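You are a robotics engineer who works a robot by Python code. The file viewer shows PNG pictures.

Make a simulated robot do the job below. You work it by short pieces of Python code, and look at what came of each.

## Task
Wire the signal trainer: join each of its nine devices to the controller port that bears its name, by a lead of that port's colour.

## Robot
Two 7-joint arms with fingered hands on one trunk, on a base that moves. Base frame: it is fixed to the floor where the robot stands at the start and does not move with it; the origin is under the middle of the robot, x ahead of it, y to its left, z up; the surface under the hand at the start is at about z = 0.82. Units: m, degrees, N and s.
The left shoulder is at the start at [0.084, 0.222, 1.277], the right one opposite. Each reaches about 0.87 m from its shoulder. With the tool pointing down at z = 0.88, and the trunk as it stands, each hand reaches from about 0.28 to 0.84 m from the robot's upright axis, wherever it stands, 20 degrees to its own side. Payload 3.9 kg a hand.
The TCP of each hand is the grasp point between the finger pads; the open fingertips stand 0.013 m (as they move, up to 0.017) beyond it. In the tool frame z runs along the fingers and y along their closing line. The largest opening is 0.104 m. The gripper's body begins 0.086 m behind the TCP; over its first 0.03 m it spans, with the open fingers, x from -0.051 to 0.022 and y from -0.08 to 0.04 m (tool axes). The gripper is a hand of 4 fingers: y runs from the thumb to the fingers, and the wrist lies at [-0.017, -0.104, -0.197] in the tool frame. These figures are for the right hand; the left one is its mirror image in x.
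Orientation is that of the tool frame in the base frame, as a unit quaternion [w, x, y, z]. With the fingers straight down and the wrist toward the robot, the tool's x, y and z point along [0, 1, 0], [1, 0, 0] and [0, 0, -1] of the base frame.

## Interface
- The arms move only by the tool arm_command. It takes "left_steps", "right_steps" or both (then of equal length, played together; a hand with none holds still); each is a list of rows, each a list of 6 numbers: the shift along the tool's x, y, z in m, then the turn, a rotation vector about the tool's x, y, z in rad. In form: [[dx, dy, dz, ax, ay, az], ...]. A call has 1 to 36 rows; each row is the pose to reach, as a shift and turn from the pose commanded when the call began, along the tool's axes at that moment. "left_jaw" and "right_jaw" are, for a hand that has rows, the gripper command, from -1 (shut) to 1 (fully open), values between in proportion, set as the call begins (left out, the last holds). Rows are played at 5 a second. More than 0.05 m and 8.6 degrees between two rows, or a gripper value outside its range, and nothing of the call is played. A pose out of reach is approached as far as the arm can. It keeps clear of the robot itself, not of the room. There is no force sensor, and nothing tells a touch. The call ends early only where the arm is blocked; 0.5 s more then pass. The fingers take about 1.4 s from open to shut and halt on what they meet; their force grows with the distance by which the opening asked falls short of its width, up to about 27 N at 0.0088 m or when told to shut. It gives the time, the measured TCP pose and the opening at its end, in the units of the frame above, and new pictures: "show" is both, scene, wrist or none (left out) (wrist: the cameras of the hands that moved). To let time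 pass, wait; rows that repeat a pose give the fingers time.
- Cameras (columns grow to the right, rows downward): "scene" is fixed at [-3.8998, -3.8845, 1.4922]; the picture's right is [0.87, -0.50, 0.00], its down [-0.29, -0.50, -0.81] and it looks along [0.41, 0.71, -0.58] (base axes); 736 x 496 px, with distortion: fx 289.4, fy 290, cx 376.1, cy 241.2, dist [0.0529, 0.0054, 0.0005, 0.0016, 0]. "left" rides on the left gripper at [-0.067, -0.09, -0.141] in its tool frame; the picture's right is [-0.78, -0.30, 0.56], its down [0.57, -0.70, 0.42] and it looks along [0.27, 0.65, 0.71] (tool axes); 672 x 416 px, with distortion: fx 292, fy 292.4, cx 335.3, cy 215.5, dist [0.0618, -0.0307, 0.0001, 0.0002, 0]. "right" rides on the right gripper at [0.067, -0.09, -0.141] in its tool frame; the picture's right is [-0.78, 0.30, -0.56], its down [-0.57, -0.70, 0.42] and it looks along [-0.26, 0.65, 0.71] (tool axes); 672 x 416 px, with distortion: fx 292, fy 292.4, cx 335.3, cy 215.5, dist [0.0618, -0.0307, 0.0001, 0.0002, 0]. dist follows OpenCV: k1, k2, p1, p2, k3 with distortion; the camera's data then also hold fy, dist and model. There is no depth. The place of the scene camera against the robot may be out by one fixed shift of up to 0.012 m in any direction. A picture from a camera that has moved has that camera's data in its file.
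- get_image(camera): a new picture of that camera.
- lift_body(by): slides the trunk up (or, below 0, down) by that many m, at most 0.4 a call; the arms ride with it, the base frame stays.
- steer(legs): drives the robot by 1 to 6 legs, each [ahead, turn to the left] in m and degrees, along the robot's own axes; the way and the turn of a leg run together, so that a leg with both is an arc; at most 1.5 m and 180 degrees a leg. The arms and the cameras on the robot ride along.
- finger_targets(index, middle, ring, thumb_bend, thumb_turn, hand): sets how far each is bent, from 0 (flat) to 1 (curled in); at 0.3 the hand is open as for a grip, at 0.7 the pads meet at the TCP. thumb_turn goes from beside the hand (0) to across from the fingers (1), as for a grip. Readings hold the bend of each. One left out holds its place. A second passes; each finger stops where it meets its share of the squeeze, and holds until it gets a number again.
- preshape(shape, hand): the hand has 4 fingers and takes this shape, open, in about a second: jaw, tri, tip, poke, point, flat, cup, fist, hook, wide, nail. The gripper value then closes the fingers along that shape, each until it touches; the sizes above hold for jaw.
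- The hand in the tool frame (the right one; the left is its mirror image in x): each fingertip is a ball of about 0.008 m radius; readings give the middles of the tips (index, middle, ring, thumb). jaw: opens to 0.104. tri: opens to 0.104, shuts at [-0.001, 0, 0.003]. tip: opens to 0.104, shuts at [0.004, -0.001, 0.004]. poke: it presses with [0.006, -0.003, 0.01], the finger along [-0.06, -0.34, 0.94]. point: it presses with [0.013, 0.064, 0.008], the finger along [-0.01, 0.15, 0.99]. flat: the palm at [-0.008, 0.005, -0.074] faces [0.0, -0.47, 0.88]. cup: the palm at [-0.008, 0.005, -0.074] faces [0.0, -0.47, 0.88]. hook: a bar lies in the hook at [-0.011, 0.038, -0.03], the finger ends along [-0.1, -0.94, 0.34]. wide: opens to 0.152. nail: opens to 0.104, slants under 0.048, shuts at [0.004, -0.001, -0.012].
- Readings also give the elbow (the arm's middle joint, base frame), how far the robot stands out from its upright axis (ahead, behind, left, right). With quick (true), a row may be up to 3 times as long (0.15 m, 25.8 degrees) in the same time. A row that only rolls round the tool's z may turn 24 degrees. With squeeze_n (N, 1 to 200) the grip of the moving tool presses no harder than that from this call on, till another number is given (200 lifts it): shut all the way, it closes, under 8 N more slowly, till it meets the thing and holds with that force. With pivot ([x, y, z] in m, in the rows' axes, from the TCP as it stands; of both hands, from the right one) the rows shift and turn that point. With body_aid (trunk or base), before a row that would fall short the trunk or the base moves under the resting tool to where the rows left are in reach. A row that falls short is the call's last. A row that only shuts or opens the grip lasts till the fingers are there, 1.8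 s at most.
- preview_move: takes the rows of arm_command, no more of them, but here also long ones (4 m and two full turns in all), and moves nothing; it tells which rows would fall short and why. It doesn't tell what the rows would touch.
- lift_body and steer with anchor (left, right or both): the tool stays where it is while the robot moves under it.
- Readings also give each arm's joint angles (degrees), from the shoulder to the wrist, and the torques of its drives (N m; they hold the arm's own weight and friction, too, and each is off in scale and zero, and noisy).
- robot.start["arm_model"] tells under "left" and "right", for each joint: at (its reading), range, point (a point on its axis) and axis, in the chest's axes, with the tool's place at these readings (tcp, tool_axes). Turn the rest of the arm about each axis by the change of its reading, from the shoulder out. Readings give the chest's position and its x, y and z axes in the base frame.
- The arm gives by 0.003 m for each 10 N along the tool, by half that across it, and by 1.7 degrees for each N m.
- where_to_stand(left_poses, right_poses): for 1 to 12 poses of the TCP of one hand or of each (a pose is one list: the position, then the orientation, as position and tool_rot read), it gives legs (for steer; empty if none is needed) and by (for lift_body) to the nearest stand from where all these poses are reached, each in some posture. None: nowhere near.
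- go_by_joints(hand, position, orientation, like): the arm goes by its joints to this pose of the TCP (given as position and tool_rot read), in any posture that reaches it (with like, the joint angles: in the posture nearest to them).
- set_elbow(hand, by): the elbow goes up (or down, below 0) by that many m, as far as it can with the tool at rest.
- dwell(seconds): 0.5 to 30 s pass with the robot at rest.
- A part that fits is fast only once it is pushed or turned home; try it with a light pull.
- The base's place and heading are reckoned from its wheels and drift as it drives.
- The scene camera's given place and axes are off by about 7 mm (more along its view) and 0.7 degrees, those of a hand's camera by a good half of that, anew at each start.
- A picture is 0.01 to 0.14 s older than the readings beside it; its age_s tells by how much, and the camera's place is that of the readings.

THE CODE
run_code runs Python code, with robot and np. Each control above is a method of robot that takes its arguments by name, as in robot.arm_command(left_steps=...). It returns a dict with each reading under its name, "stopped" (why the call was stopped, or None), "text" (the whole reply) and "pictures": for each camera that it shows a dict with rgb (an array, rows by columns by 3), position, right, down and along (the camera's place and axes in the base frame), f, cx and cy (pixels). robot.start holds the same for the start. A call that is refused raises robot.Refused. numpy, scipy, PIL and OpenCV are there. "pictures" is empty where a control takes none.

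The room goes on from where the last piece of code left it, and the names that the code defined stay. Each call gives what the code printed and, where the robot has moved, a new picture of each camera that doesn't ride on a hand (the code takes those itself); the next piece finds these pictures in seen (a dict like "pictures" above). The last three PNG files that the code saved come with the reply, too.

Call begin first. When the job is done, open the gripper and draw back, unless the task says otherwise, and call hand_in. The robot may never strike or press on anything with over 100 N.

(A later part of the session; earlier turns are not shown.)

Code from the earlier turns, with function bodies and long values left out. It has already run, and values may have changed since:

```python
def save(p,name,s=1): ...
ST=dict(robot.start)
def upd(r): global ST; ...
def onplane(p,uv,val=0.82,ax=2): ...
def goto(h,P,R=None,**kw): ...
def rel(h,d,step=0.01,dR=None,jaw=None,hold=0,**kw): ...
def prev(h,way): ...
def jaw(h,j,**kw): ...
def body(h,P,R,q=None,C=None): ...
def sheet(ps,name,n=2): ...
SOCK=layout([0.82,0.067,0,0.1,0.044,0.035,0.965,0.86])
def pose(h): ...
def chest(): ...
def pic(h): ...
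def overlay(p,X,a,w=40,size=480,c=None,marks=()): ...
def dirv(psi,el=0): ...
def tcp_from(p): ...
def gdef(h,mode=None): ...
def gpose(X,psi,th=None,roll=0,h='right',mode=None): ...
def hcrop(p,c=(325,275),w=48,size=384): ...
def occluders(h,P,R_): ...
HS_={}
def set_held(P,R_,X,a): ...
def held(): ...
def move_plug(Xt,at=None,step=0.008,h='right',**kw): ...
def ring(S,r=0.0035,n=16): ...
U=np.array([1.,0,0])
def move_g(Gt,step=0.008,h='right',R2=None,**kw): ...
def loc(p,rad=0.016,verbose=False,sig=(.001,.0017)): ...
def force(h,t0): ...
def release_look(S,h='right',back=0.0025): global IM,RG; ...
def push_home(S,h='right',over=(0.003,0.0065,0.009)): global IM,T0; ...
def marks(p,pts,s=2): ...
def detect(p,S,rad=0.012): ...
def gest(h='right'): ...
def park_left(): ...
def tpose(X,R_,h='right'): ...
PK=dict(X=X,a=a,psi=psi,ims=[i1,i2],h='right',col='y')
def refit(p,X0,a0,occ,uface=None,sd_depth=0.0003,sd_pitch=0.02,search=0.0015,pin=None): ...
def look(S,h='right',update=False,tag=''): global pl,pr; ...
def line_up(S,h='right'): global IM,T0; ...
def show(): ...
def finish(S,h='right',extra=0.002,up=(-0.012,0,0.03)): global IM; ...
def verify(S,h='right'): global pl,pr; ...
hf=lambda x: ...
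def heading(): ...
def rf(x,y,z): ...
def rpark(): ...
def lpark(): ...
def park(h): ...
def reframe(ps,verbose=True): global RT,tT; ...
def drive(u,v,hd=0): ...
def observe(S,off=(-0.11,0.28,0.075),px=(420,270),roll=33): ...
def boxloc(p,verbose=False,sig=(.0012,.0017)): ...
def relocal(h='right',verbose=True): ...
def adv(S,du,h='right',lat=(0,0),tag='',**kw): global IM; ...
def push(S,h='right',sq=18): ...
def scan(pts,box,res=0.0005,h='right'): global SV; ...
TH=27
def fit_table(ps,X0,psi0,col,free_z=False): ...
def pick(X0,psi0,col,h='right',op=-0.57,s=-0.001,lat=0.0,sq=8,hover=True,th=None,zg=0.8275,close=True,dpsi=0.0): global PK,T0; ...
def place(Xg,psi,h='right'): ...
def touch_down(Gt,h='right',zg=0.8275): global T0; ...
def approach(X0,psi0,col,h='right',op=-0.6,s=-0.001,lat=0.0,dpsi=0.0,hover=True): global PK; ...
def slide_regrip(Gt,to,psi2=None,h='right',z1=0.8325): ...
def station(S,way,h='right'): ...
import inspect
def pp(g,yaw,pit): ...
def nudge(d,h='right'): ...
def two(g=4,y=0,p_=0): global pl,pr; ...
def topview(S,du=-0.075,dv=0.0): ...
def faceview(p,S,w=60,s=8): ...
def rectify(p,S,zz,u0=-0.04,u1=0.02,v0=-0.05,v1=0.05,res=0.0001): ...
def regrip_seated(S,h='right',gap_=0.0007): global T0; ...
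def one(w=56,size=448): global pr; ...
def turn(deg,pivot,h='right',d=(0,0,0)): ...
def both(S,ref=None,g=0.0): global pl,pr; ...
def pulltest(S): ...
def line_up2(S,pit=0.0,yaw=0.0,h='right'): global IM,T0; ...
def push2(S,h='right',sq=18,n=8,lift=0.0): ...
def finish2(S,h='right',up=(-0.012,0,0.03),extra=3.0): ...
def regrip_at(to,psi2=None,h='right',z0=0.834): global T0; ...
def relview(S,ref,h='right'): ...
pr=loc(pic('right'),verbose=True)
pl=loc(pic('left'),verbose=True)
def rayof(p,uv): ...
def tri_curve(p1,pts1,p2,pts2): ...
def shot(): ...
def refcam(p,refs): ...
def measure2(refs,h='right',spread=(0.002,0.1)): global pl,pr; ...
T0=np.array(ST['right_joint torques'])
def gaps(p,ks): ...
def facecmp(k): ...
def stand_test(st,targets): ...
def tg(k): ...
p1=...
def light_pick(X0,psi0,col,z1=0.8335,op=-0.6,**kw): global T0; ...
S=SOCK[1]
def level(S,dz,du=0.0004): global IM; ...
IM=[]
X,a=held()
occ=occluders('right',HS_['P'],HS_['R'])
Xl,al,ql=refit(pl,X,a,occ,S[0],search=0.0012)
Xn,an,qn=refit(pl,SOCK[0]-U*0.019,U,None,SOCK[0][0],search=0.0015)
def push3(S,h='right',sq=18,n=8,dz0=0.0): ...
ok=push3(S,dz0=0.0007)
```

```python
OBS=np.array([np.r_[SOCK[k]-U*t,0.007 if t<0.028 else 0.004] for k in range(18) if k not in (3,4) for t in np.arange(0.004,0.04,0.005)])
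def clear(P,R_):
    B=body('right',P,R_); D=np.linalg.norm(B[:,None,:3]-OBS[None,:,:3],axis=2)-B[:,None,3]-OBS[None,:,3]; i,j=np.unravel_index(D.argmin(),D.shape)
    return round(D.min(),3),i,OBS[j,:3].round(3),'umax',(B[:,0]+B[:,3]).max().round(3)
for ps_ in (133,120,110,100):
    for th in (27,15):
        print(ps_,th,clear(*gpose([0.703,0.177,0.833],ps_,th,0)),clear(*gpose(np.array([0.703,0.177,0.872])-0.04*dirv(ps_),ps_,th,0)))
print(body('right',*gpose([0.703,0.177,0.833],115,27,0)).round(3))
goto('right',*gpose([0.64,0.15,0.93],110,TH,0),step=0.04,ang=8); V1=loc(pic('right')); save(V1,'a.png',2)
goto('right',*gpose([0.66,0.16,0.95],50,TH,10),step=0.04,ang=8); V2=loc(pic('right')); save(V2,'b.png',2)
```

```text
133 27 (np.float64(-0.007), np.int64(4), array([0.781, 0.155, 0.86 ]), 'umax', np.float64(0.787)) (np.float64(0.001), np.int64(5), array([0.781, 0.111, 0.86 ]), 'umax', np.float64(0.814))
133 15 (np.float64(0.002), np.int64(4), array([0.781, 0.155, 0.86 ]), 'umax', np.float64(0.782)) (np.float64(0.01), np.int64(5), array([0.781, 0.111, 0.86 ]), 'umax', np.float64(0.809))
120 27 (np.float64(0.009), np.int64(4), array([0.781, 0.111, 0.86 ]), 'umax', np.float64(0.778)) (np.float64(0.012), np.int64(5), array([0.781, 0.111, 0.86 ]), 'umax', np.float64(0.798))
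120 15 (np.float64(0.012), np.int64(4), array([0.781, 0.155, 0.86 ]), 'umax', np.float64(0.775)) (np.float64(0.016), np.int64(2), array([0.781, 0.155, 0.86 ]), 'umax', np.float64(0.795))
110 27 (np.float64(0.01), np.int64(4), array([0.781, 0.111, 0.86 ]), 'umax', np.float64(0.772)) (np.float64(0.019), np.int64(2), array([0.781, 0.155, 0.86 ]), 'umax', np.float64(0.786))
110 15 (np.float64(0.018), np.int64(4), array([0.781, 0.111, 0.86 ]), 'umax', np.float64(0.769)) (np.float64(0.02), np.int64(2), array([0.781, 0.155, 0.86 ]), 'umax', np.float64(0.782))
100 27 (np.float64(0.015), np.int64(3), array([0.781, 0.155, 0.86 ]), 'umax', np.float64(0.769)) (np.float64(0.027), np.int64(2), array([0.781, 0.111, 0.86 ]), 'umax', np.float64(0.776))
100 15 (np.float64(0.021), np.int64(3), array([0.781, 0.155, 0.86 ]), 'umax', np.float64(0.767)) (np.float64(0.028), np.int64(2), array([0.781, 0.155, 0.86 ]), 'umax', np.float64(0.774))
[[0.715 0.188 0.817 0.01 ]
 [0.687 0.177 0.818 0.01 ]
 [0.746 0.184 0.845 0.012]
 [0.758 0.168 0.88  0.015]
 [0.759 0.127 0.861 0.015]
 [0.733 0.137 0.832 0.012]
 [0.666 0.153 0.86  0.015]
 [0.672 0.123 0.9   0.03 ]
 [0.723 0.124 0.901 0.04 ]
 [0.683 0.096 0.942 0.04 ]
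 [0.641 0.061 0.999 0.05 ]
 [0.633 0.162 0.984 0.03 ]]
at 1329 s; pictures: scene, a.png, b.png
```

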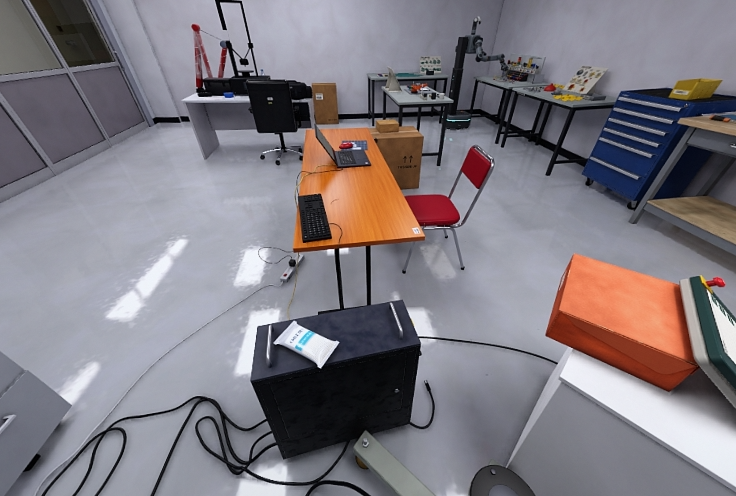

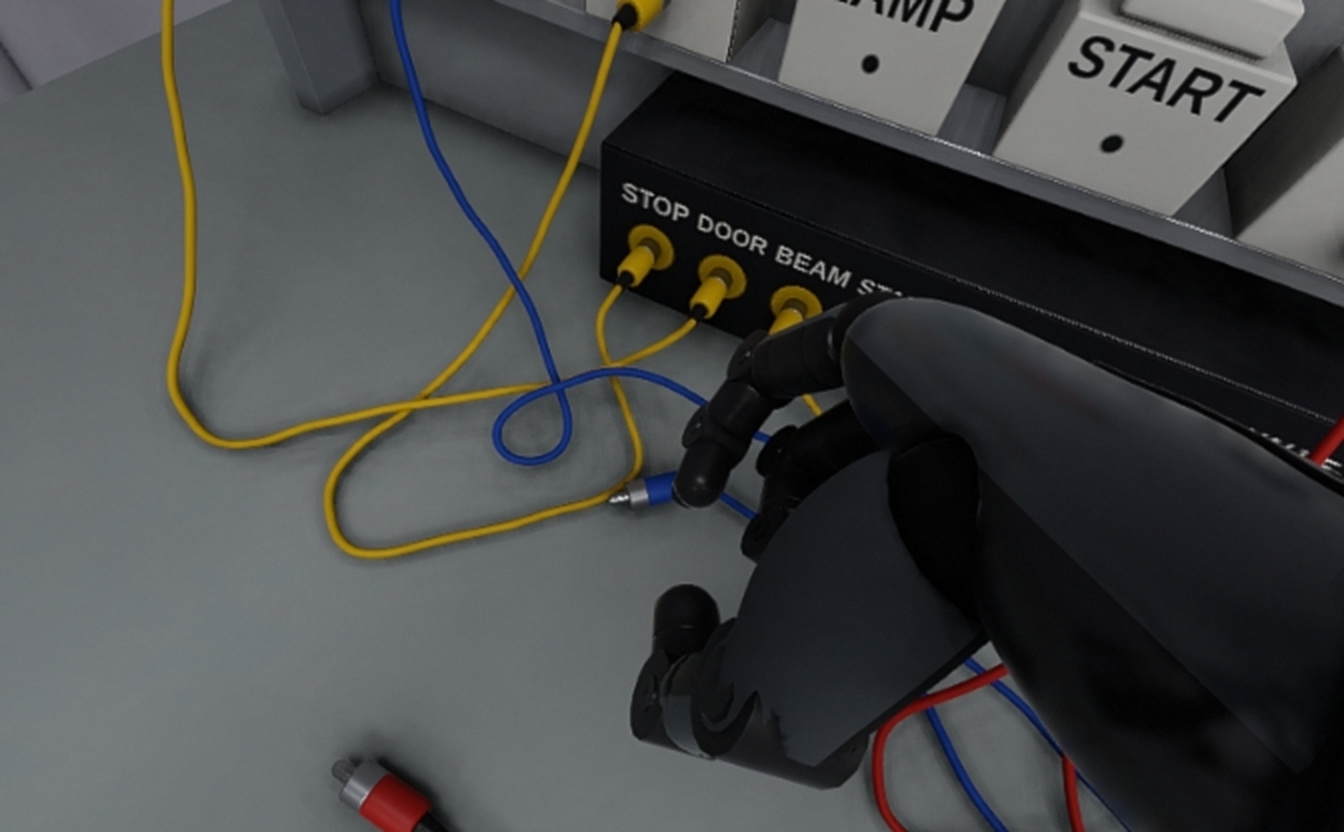

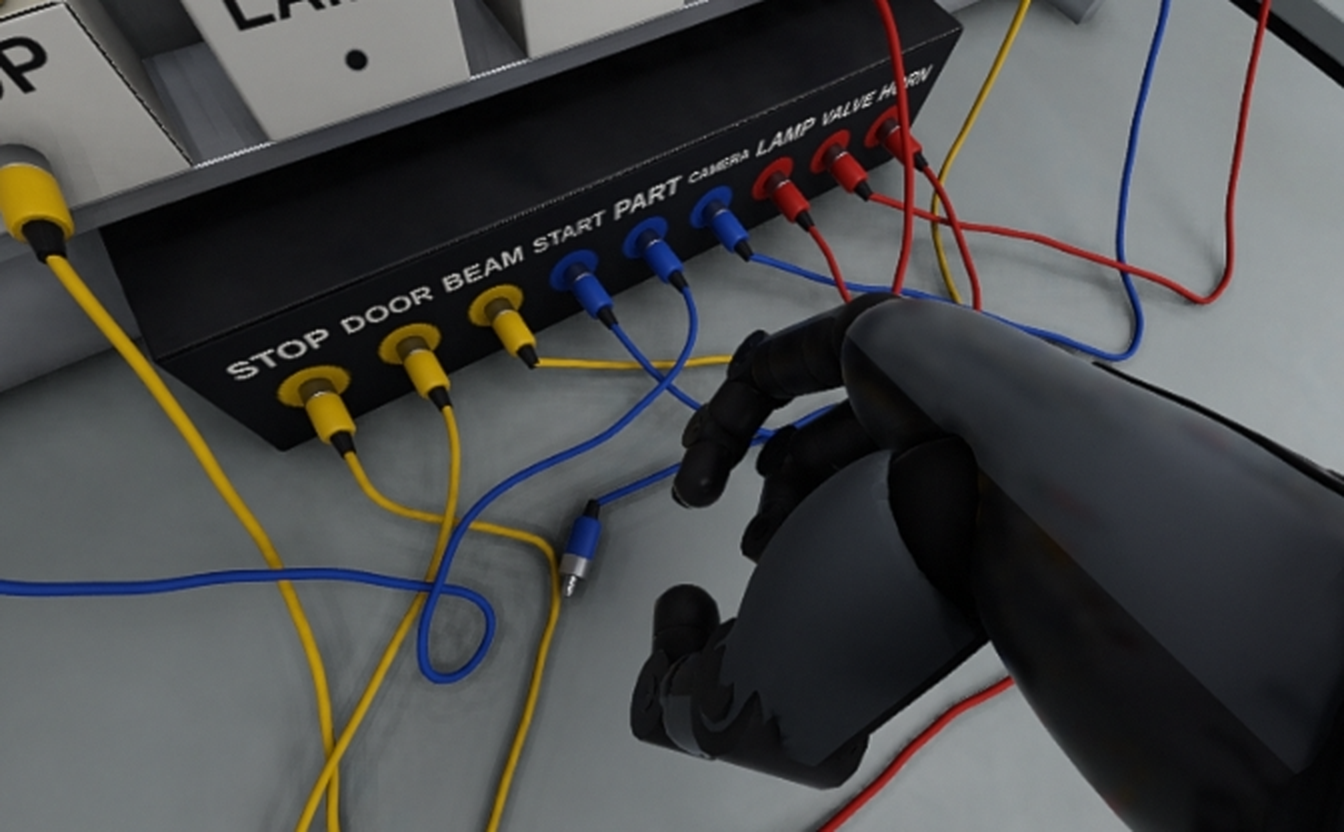

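```python
rel('right',[-0.02,0,0.05],step=0.03); park('right')
r=upd(robot.steer(legs=[[-0.05,0]])); print(r['stopped'],chest()[0],heading())
if not r['stopped']:
    drive(0.18,0.345,0)
    p0=pic('right'); pL=pic('left')
    goto('right',*gpose([0.68,0.12,1.03],60,10,0),step=0.04,ang=8); p1=pic('right')
    reframe([p0,p1,pL]); save(p1,'a.png',2)
```

```text
None [0.1196 0.5944 1.332 ] 0.32691363967123627
drove [[0.0, -76.72], [0.26, 0.0], [0.0, 76.39]] None [0.1883 0.3458 1.3343] 1.51455354253978
reframe [-1.7816  2.1345  0.1097] [1, 2, 0] cost 1.8
Traceback (most recent call last):
  File "code198", line 7, in <module>
    reframe([p0,p1,pL]); save(p1,'a.png',2)
    ~~~~~~~^^^^^^^^^^^^
  File "code61", line 27, in reframe
    if sum(len(o) for o in ob)<4: raise Fail('too few landmarks')
                                  ^^^^^^^^^^^^^^^^^^^^^^^^^^^^^^^
Fail: too few landmarks
at 1344 s; pictures: scene
```

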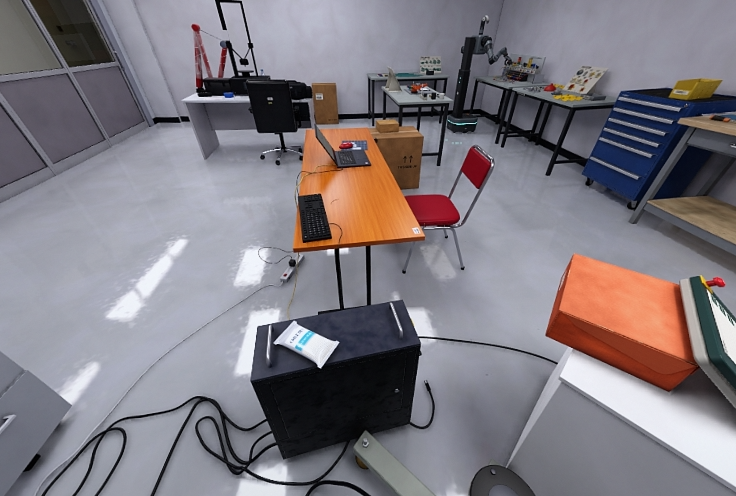

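```python
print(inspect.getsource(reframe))
ps=[p1]
for w in (([0.68,0.16,1.03],45),([0.68,0.06,1.03],80),([0.70,0.12,1.02],25)):
    goto('right',*gpose(w[0],w[1],10,5),step=0.04,ang=8); ps.append(pic('right'))
reframe(ps)
```

```text
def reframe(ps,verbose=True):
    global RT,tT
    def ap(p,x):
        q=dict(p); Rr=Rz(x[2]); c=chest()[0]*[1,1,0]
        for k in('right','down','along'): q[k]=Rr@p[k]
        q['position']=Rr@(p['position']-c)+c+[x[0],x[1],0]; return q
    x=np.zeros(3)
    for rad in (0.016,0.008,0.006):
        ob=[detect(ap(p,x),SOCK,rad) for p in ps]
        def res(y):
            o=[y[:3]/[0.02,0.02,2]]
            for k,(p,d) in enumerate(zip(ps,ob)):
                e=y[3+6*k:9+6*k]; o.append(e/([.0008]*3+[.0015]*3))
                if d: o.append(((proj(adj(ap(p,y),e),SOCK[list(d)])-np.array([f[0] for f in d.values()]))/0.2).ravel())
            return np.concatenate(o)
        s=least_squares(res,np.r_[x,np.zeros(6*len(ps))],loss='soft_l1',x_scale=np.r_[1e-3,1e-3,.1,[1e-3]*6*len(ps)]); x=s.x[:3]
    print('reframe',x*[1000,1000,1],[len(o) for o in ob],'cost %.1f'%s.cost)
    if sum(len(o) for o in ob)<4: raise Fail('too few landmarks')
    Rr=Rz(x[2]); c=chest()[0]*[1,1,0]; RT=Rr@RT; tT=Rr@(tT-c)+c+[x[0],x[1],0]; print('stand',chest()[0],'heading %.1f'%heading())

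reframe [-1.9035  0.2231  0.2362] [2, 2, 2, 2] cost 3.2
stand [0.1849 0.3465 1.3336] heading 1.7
at 1348 s; pictures: scene
```

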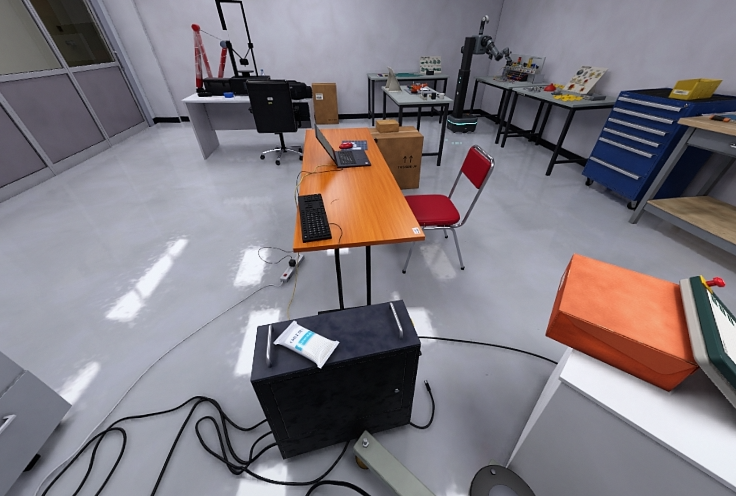

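```python
goto('right',*gpose([0.66,0.13,0.95],100,TH,0),step=0.04,ang=8)
goto('right',*gpose([0.70,0.135,0.885],110,TH,0),jaw=-0.57)
Gt=approach((0.703,0.177),133,'b',dpsi=-22,hover=False,s=-0.001)
PK['ims'].append(hcrop(pic('right'),(335,272),45,360)); T0=np.array(ST['right_joint torques'])
move_g([Gt[0],Gt[1],0.8335],0.004); print('read %.4f'%(pose('right')[0]+pose('right')[1]@gdef('right')[0])[2],force('right',T0).round(1))
p=pic('right'); PK['ims'].append(hcrop(p,(335,272),45,360)); sheet(PK['ims'],'a.png',3); save(p,'b.png',2)
```

```text
plug at [0.7028 0.1741 0.8268] psi 133.4
read 0.8325 [ 2.3  1.4 -3. ]
at 1355 s; pictures: scene, a.png, b.png
```

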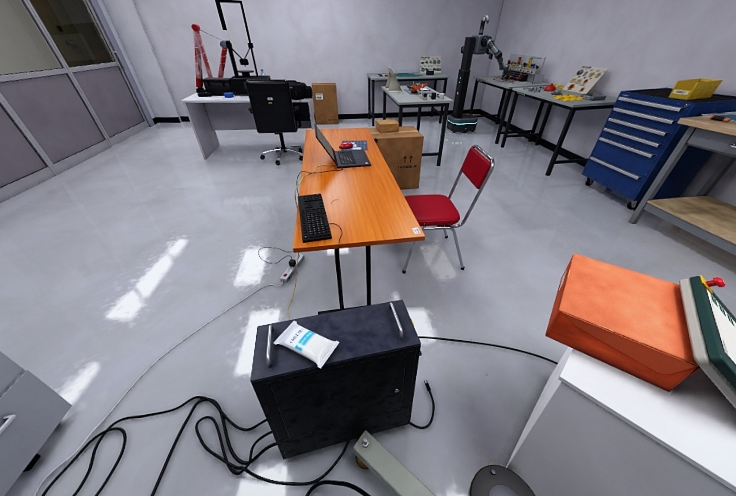

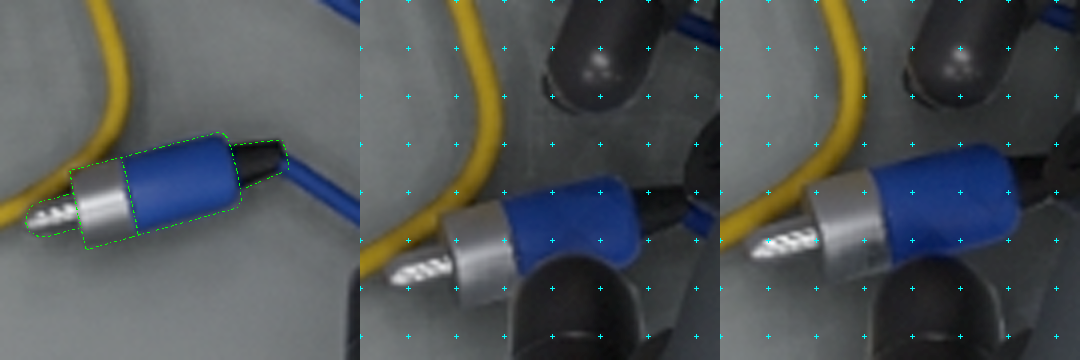

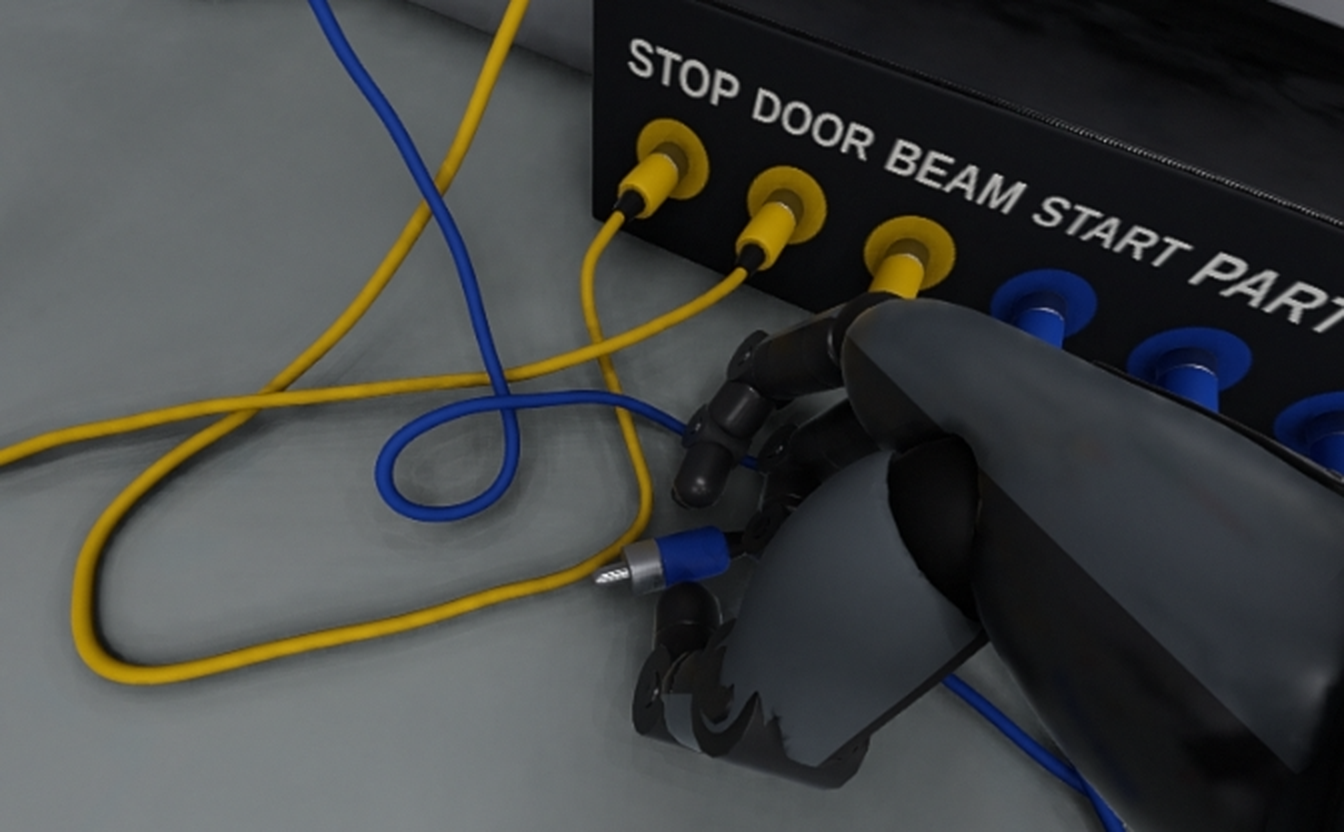

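```python
jaw('right',-1,squeeze_n=6); print(ST['right_width']); ims=[hcrop(pic('right'),(335,272),45,360)]
move_g([Gt[0]-0.004,Gt[1]-0.002,0.837],0.003); ims.append(hcrop(pic('right'),(335,272),45,360)); print(ST['right_width'])
if ST['right_width']>0.005:
    move_g([0.66,0.155,0.840],0.006); ims.append(hcrop(pic('right'),(335,272),45,360)); print(ST['right_width'])
sheet(ims,'a.png',3); save(pic('right'),'b.png',2)
```

```text
0.009
0.0063
0.0059
at 1359 s; pictures: scene, a.png, b.png
```

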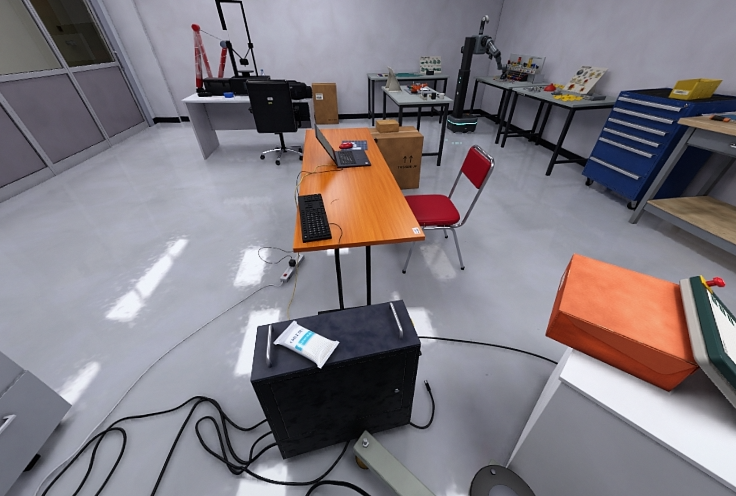

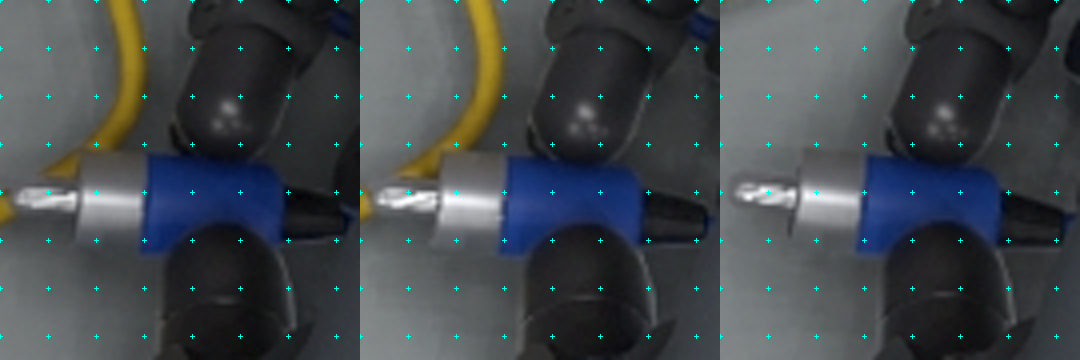

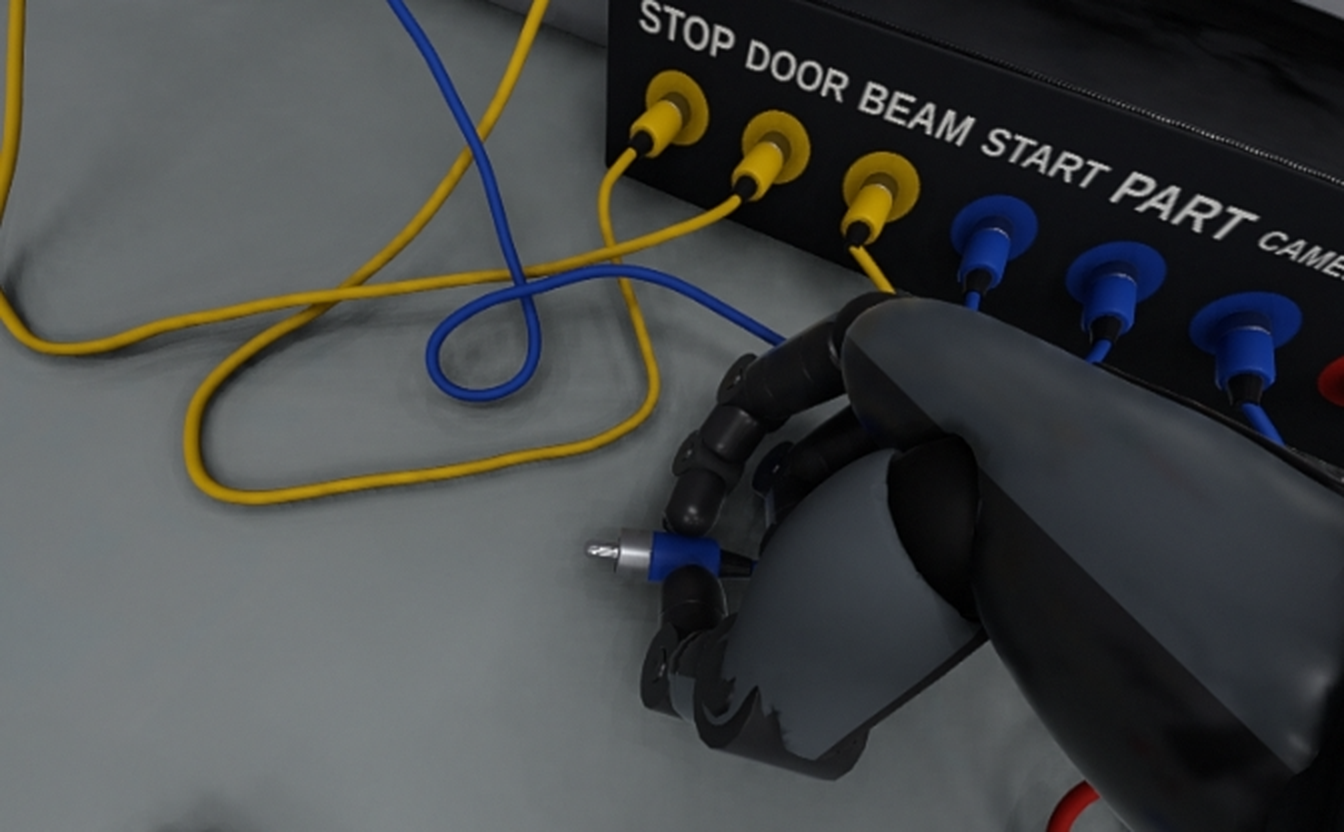

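```python
regrip_at((0.645,0.158),108,z0=0.8335)
```

```text
read 0.8315 [-1.4  2.7 -3.6]
width 0.0111 0.0082 [0.0082, 0.0091, -0.0133] [0.0003, -0.0147, -0.0127]
at 1366 s; pictures: scene, a.png
```

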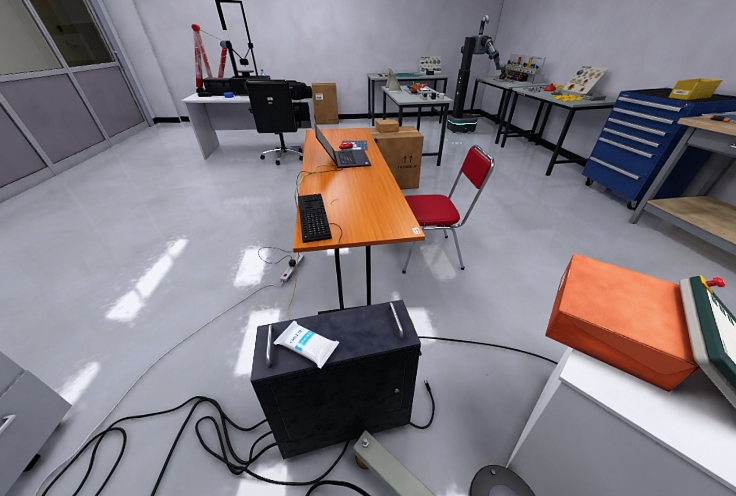

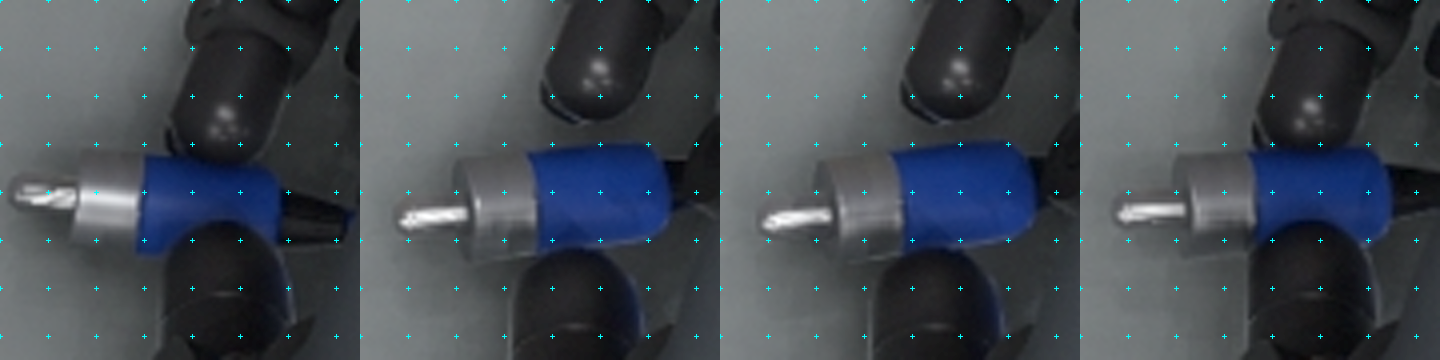

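```python
HS_['P'],HS_['R']=pose('right'); G=HS_['P']+HS_['R']@gdef('right')[0]; ims=[hcrop(pic('right'),(335,272),45,360)]
move_g([G[0],G[1],0.837],0.005); T0=np.array(ST['right_joint torques'])
for z_ in (0.831,0.8285):
    move_g([G[0],G[1],z_],0.002); print('read %.4f'%(pose('right')[0]+pose('right')[1]@gdef('right')[0])[2],force('right',T0).round(1),ST['right_width']); ims.append(hcrop(pic('right'),(335,272),45,360))
move_g([G[0],G[1],0.843],0.004); ims.append(hcrop(pic('right'),(335,272),45,360)); print(ST['right_width']); sheet(ims,'a.png',4)
```

```text
read 0.8318 [ 1.3  1.  -2. ] 0.0076
read 0.8295 [ 1.4  1.6 -6.1] 0.0076
0.0074
at 1370 s; pictures: scene, a.png
```

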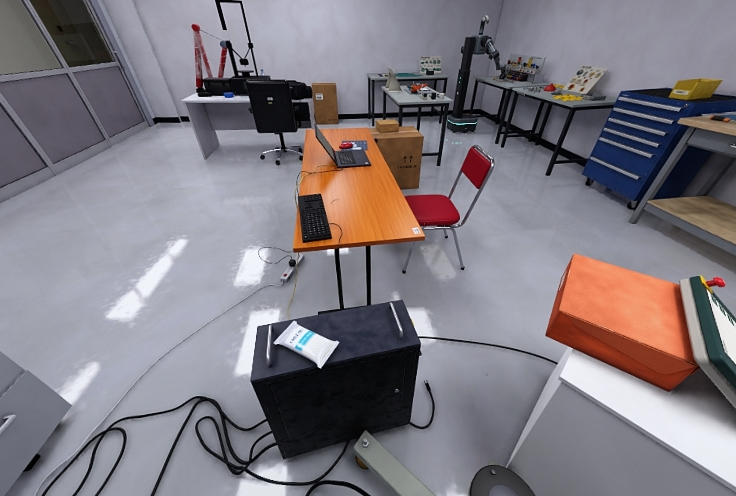

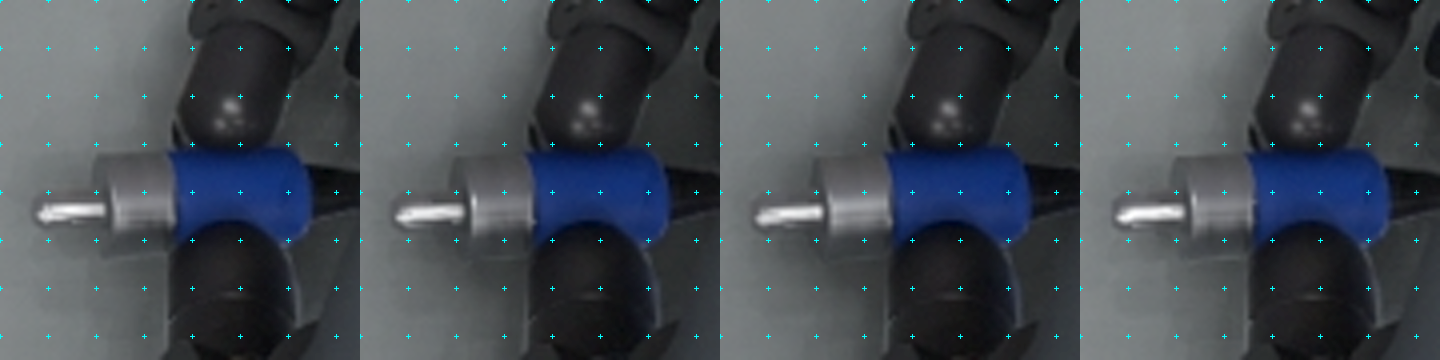

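```python
move_g([0.635,0.150,0.843],0.006,'right',gpose([0,0,0],115,TH,0)[1]); move_g([0.635,0.150,0.8315],0.004)
jaw('right',-0.62); ims=[hcrop(pic('right'),(335,272),45,360)]
move_g([0.635,0.150,0.852],0.006); ims.append(hcrop(pic('right'),(335,272),45,360))
goto('right',*gpose([0.645,0.11,0.88],115,TH,0),jaw=-0.57)
for k in range(2):
    p=loc(pic('right')); ims.append(hcrop(p,(290,240),90,360)); upd(robot.dwell(seconds=2.0))
sheet(ims,'a.png',4); save(pic('right'),'b.png',2)
```

```text
at 1379 s; pictures: scene, a.png, b.png
```

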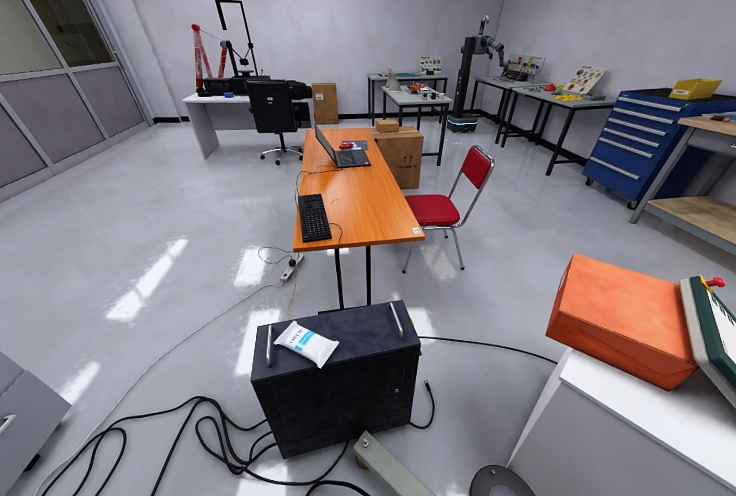

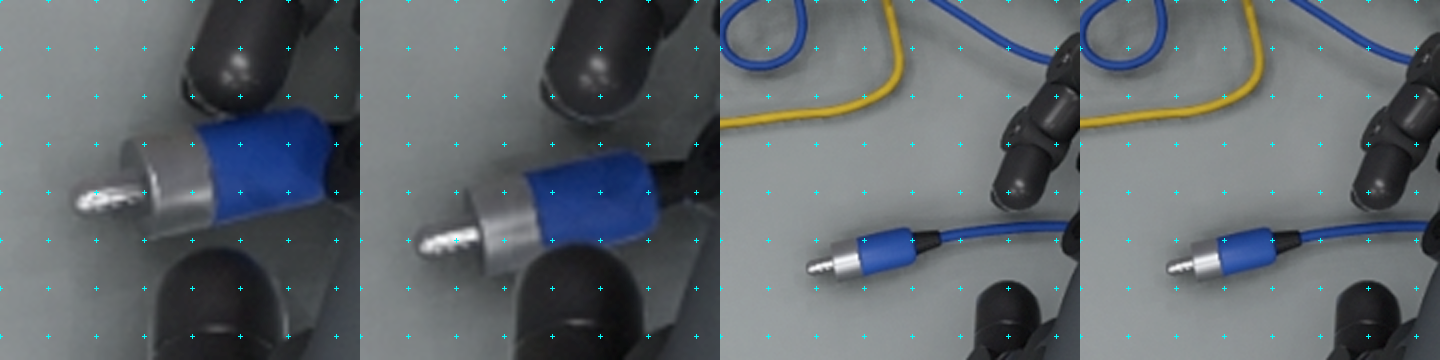

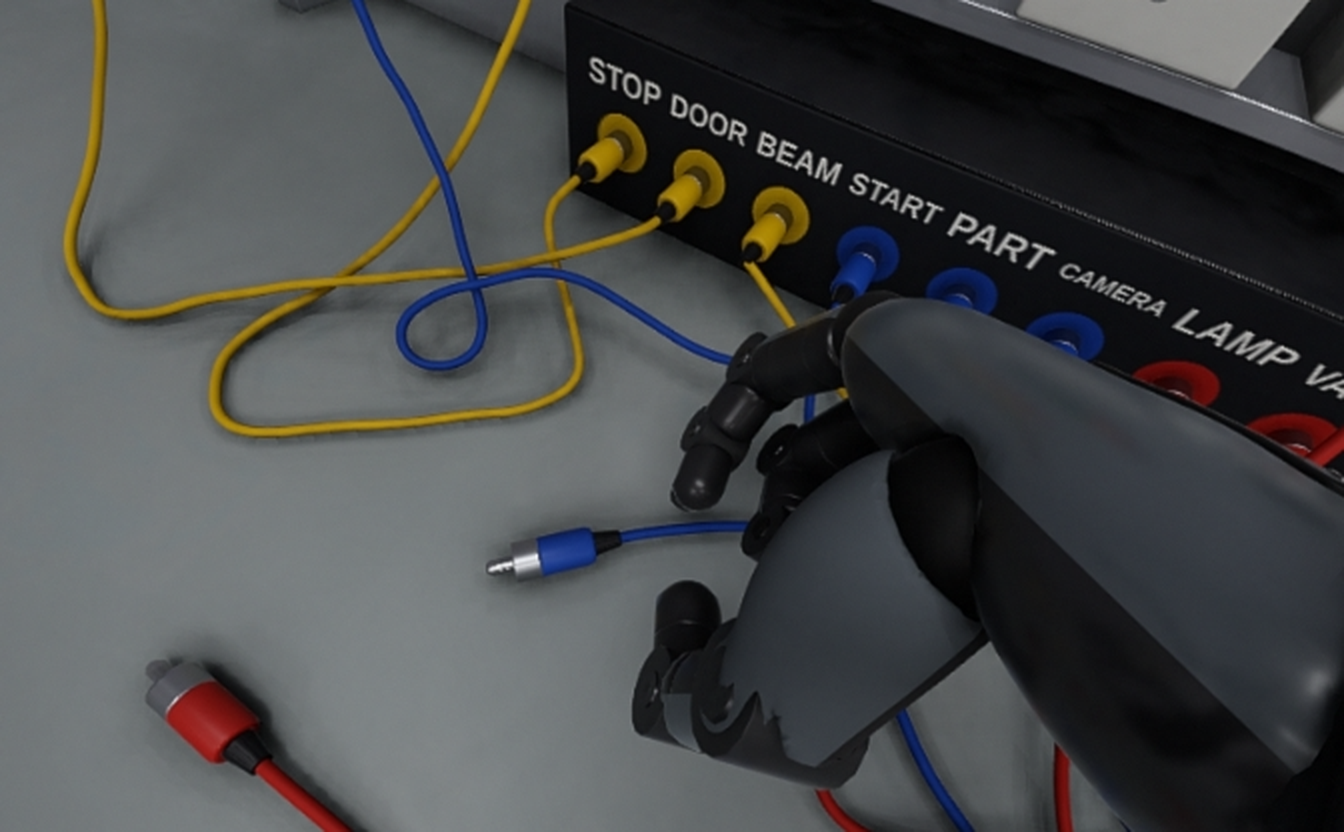

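```python
import inspect
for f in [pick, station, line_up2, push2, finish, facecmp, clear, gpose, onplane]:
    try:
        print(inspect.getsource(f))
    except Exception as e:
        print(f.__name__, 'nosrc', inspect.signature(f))
p=pic('right'); save(p,'a',2)
```

```text
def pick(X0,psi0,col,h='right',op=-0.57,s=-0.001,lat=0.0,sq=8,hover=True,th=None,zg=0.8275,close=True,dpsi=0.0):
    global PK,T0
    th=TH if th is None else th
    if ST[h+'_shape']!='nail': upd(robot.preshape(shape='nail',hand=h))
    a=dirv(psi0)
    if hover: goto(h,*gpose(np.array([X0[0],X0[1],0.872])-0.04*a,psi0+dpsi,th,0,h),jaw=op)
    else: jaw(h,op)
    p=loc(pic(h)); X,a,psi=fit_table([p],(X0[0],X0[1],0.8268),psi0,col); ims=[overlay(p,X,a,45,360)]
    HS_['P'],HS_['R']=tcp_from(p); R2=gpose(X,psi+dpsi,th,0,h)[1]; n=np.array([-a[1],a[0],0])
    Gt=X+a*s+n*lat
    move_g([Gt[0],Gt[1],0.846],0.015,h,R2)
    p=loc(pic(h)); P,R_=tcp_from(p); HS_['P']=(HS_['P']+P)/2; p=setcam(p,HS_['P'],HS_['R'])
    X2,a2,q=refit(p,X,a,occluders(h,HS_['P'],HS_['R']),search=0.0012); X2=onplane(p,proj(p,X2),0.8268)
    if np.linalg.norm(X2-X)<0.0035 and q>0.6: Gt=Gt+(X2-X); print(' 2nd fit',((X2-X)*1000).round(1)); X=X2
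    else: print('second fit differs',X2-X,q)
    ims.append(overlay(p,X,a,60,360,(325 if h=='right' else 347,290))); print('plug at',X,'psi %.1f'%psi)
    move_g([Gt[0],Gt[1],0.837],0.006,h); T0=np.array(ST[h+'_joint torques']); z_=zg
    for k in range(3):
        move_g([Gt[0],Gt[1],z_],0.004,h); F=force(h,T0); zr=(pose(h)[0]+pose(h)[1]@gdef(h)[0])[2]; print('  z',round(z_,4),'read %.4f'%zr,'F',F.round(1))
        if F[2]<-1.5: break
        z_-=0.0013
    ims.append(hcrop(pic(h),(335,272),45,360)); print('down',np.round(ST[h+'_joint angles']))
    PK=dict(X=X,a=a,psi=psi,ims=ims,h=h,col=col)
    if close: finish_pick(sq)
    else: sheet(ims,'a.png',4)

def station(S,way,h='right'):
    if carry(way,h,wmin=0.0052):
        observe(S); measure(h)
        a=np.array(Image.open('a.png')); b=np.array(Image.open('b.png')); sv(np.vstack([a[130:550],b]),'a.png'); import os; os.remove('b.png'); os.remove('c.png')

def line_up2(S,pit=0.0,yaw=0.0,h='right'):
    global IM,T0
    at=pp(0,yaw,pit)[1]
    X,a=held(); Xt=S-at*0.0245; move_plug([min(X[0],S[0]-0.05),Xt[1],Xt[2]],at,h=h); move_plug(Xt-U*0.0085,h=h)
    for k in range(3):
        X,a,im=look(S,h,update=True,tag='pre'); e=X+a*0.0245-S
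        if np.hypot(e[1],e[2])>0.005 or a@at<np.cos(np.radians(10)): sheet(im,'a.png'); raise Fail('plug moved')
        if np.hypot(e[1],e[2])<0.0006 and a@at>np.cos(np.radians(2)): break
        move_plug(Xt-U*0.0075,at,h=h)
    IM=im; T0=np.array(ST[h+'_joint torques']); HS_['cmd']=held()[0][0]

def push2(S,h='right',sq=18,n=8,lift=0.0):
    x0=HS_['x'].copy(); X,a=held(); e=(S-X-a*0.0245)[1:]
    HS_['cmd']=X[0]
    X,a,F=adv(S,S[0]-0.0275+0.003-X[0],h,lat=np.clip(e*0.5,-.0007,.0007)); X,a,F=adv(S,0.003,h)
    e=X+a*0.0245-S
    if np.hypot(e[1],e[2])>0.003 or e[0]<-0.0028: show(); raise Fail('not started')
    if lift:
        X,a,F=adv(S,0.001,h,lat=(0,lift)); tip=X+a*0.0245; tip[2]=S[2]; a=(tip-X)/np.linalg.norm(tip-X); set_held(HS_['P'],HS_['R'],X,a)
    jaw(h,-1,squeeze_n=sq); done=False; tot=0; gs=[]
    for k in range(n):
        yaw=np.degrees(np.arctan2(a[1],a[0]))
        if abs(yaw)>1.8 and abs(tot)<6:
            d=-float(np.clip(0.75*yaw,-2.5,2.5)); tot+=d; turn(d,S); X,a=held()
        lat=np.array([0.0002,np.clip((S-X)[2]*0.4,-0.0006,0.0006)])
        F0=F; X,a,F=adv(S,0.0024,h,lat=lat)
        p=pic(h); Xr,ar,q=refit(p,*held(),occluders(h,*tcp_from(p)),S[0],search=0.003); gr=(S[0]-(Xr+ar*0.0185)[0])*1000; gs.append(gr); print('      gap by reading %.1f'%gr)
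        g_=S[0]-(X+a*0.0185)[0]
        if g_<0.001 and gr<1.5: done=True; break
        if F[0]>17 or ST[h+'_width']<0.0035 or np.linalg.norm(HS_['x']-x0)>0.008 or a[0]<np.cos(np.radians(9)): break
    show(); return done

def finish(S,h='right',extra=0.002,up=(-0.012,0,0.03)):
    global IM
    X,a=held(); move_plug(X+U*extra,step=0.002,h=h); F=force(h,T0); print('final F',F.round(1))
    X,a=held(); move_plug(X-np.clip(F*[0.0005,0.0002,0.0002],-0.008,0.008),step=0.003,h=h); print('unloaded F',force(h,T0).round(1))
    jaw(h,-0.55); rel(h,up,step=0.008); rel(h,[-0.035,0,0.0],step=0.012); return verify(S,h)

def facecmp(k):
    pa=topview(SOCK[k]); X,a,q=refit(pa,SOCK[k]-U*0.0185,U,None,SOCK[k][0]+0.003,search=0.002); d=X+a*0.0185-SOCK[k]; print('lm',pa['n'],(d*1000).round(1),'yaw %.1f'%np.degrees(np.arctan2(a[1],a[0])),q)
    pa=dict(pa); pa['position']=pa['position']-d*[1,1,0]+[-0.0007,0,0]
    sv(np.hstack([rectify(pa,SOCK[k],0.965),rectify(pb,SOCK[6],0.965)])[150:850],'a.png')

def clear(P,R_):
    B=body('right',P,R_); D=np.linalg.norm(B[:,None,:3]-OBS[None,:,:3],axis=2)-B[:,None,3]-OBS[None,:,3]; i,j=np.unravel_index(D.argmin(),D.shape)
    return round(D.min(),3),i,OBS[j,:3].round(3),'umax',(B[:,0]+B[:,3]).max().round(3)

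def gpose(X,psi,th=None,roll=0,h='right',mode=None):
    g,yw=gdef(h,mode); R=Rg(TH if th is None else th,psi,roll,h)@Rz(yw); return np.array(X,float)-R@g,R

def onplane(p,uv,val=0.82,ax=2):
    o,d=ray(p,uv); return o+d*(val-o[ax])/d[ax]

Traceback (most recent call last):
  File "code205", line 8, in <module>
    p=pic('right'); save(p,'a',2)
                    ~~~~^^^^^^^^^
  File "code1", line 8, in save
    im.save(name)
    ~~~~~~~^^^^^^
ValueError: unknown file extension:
at 1379 s; pictures: none, as the robot has not moved
```

```python
p=loc(pic('right')); save(p,'a.png',2)
print(onplane(p,np.array([555,555])/2,0.8268))
```

```text
[0.6383 0.1511 0.8268]
at 1379 s; pictures: a.png
```

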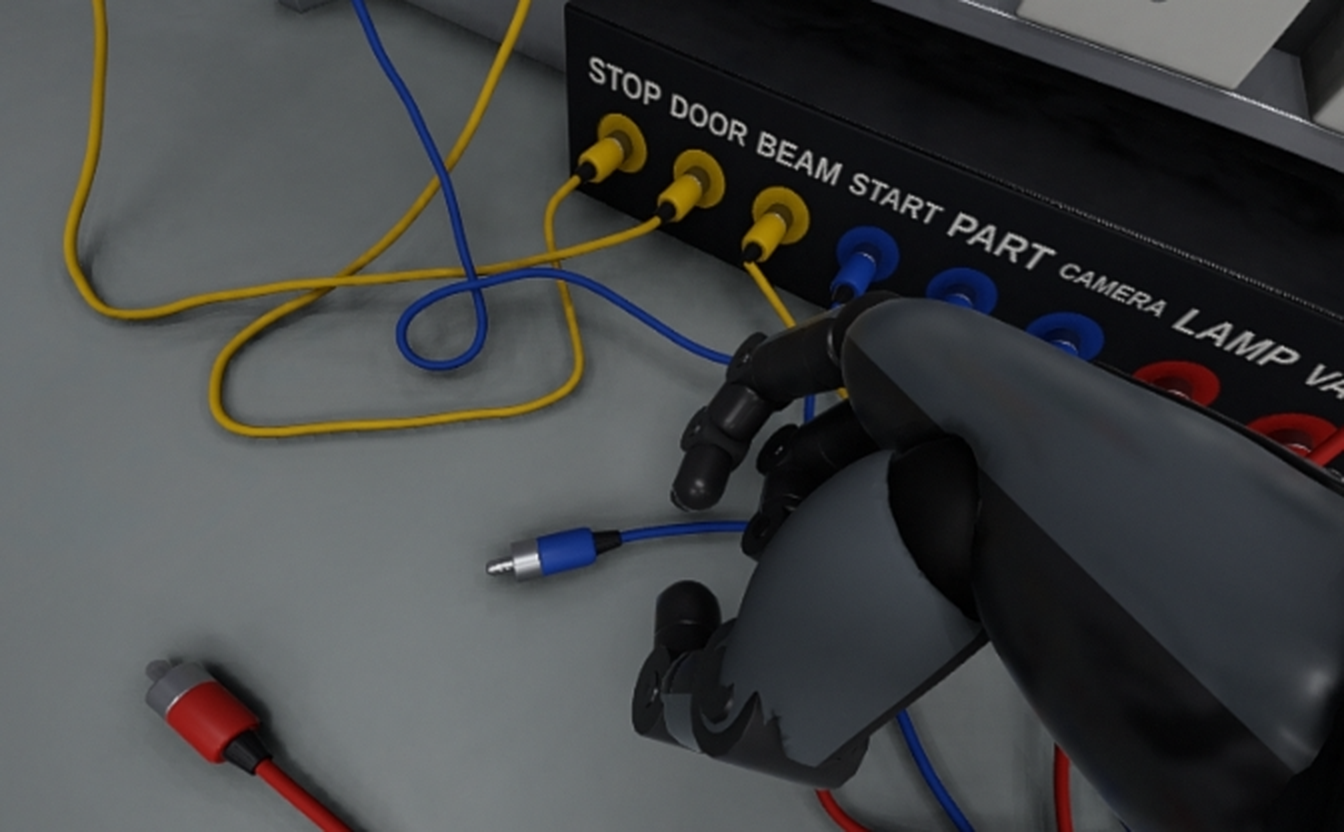

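```python
A=onplane(p,np.array([490,568])/2,0.8268); B=onplane(p,np.array([620,538])/2,0.8268); d=A-B; psi=np.degrees(np.arctan2(d[1],d[0])); print(A,B,psi)
X0=onplane(p,np.array([565,550])/2,0.8268); print(X0)
for ps in (115,120,125,130,135):
    print(ps, clear(*gpose([X0[0],X0[1],0.83],ps)))
print(np.round(ST['right_joint angles']))
```

```text
[0.6228 0.1669 0.8268] [0.6562 0.1352 0.8268] 136.53998279046442
[0.6417 0.1492 0.8268]
115 (np.float64(0.065), np.int64(4), array([0.781, 0.111, 0.86 ]), 'umax', np.float64(0.713))
120 (np.float64(0.06), np.int64(4), array([0.781, 0.111, 0.86 ]), 'umax', np.float64(0.717))
125 (np.float64(0.056), np.int64(4), array([0.781, 0.111, 0.86 ]), 'umax', np.float64(0.721))
130 (np.float64(0.053), np.int64(4), array([0.781, 0.111, 0.86 ]), 'umax', np.float64(0.724))
135 (np.float64(0.051), np.int64(4), array([0.781, 0.111, 0.86 ]), 'umax', np.float64(0.727))
[ 19.  78. -66. 111.  52. -14.  52.]
at 1379 s; pictures: none, as the robot has not moved
```

```python
for ps in (125,130,136):
    a=dirv(ps)
    print(ps, prev('right',[gpose(np.array([X0[0],X0[1],0.872])-0.04*a,ps), gpose([X0[0],X0[1],0.846],ps), gpose([X0[0],X0[1],0.8275],ps)])[:500])
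    print(clear(*gpose(np.array([X0[0],X0[1],0.872])-0.04*a,ps)))
```

```text
125 every row is in reach
right fingertips at the last pose, as now bent (base frame): [[0.663, -0.089, 0.827], [0.645, -0.122, 0.851], [0.641, -0.142, 0.85], [0.625, -0.097, 0.828]]
(np.float64(0.048), np.int64(4), array([0.781, 0.067, 0.86 ]), 'umax', np.float64(0.744))
130 every row is in reach
right fingertips at the last pose, as now bent (base frame): [[0.662, -0.087, 0.827], [0.647, -0.122, 0.851], [0.645, -0.142, 0.85], [0.625, -0.098, 0.828]]
(np.float64(0.045), np.int64(4), array([0.781, 0.067, 0.86 ]), 'umax', np.float64(0.75))
136 every row is in reach
right fingertips at the last pose, as now bent (base frame): [[0.662, -0.085, 0.827], [0.65, -0.121, 0.851], [0.65, -0.142, 0.85], [0.626, -0.1, 0.828]]
(np.float64(0.04), np.int64(4), array([0.781, 0.111, 0.86 ]), 'umax', np.float64(0.756))
at 1379 s; pictures: scene
```

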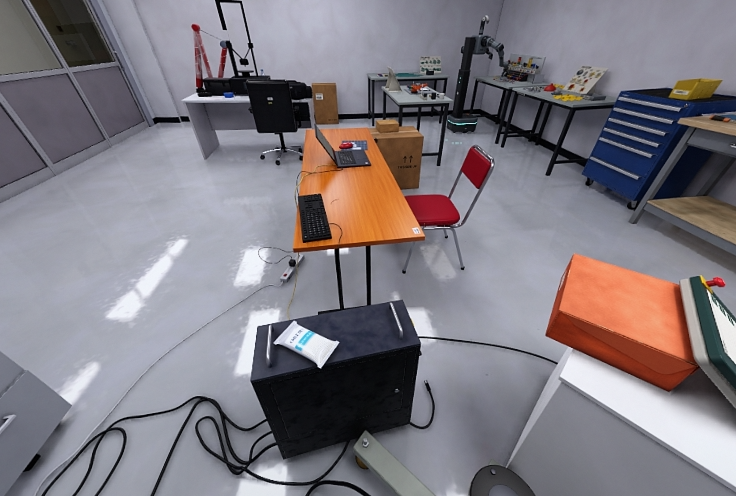

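```python
pick((X0[0],X0[1]),135,'b',op=-0.57)
```

```text
2nd fit [0. 0. 0.]
plug at [0.6416 0.149  0.8268] psi 137.0
  z 0.8275 read 0.8286 F [-0.7 -1.2 -1.9]
down [ 38.  67. -79.  98. 104. -20.  -9.]
width 0.0145 0.0098 [0.0082, 0.0103, -0.0121] [-0.0002, -0.0148, -0.0125]
at 1385 s; pictures: scene, a.png
```

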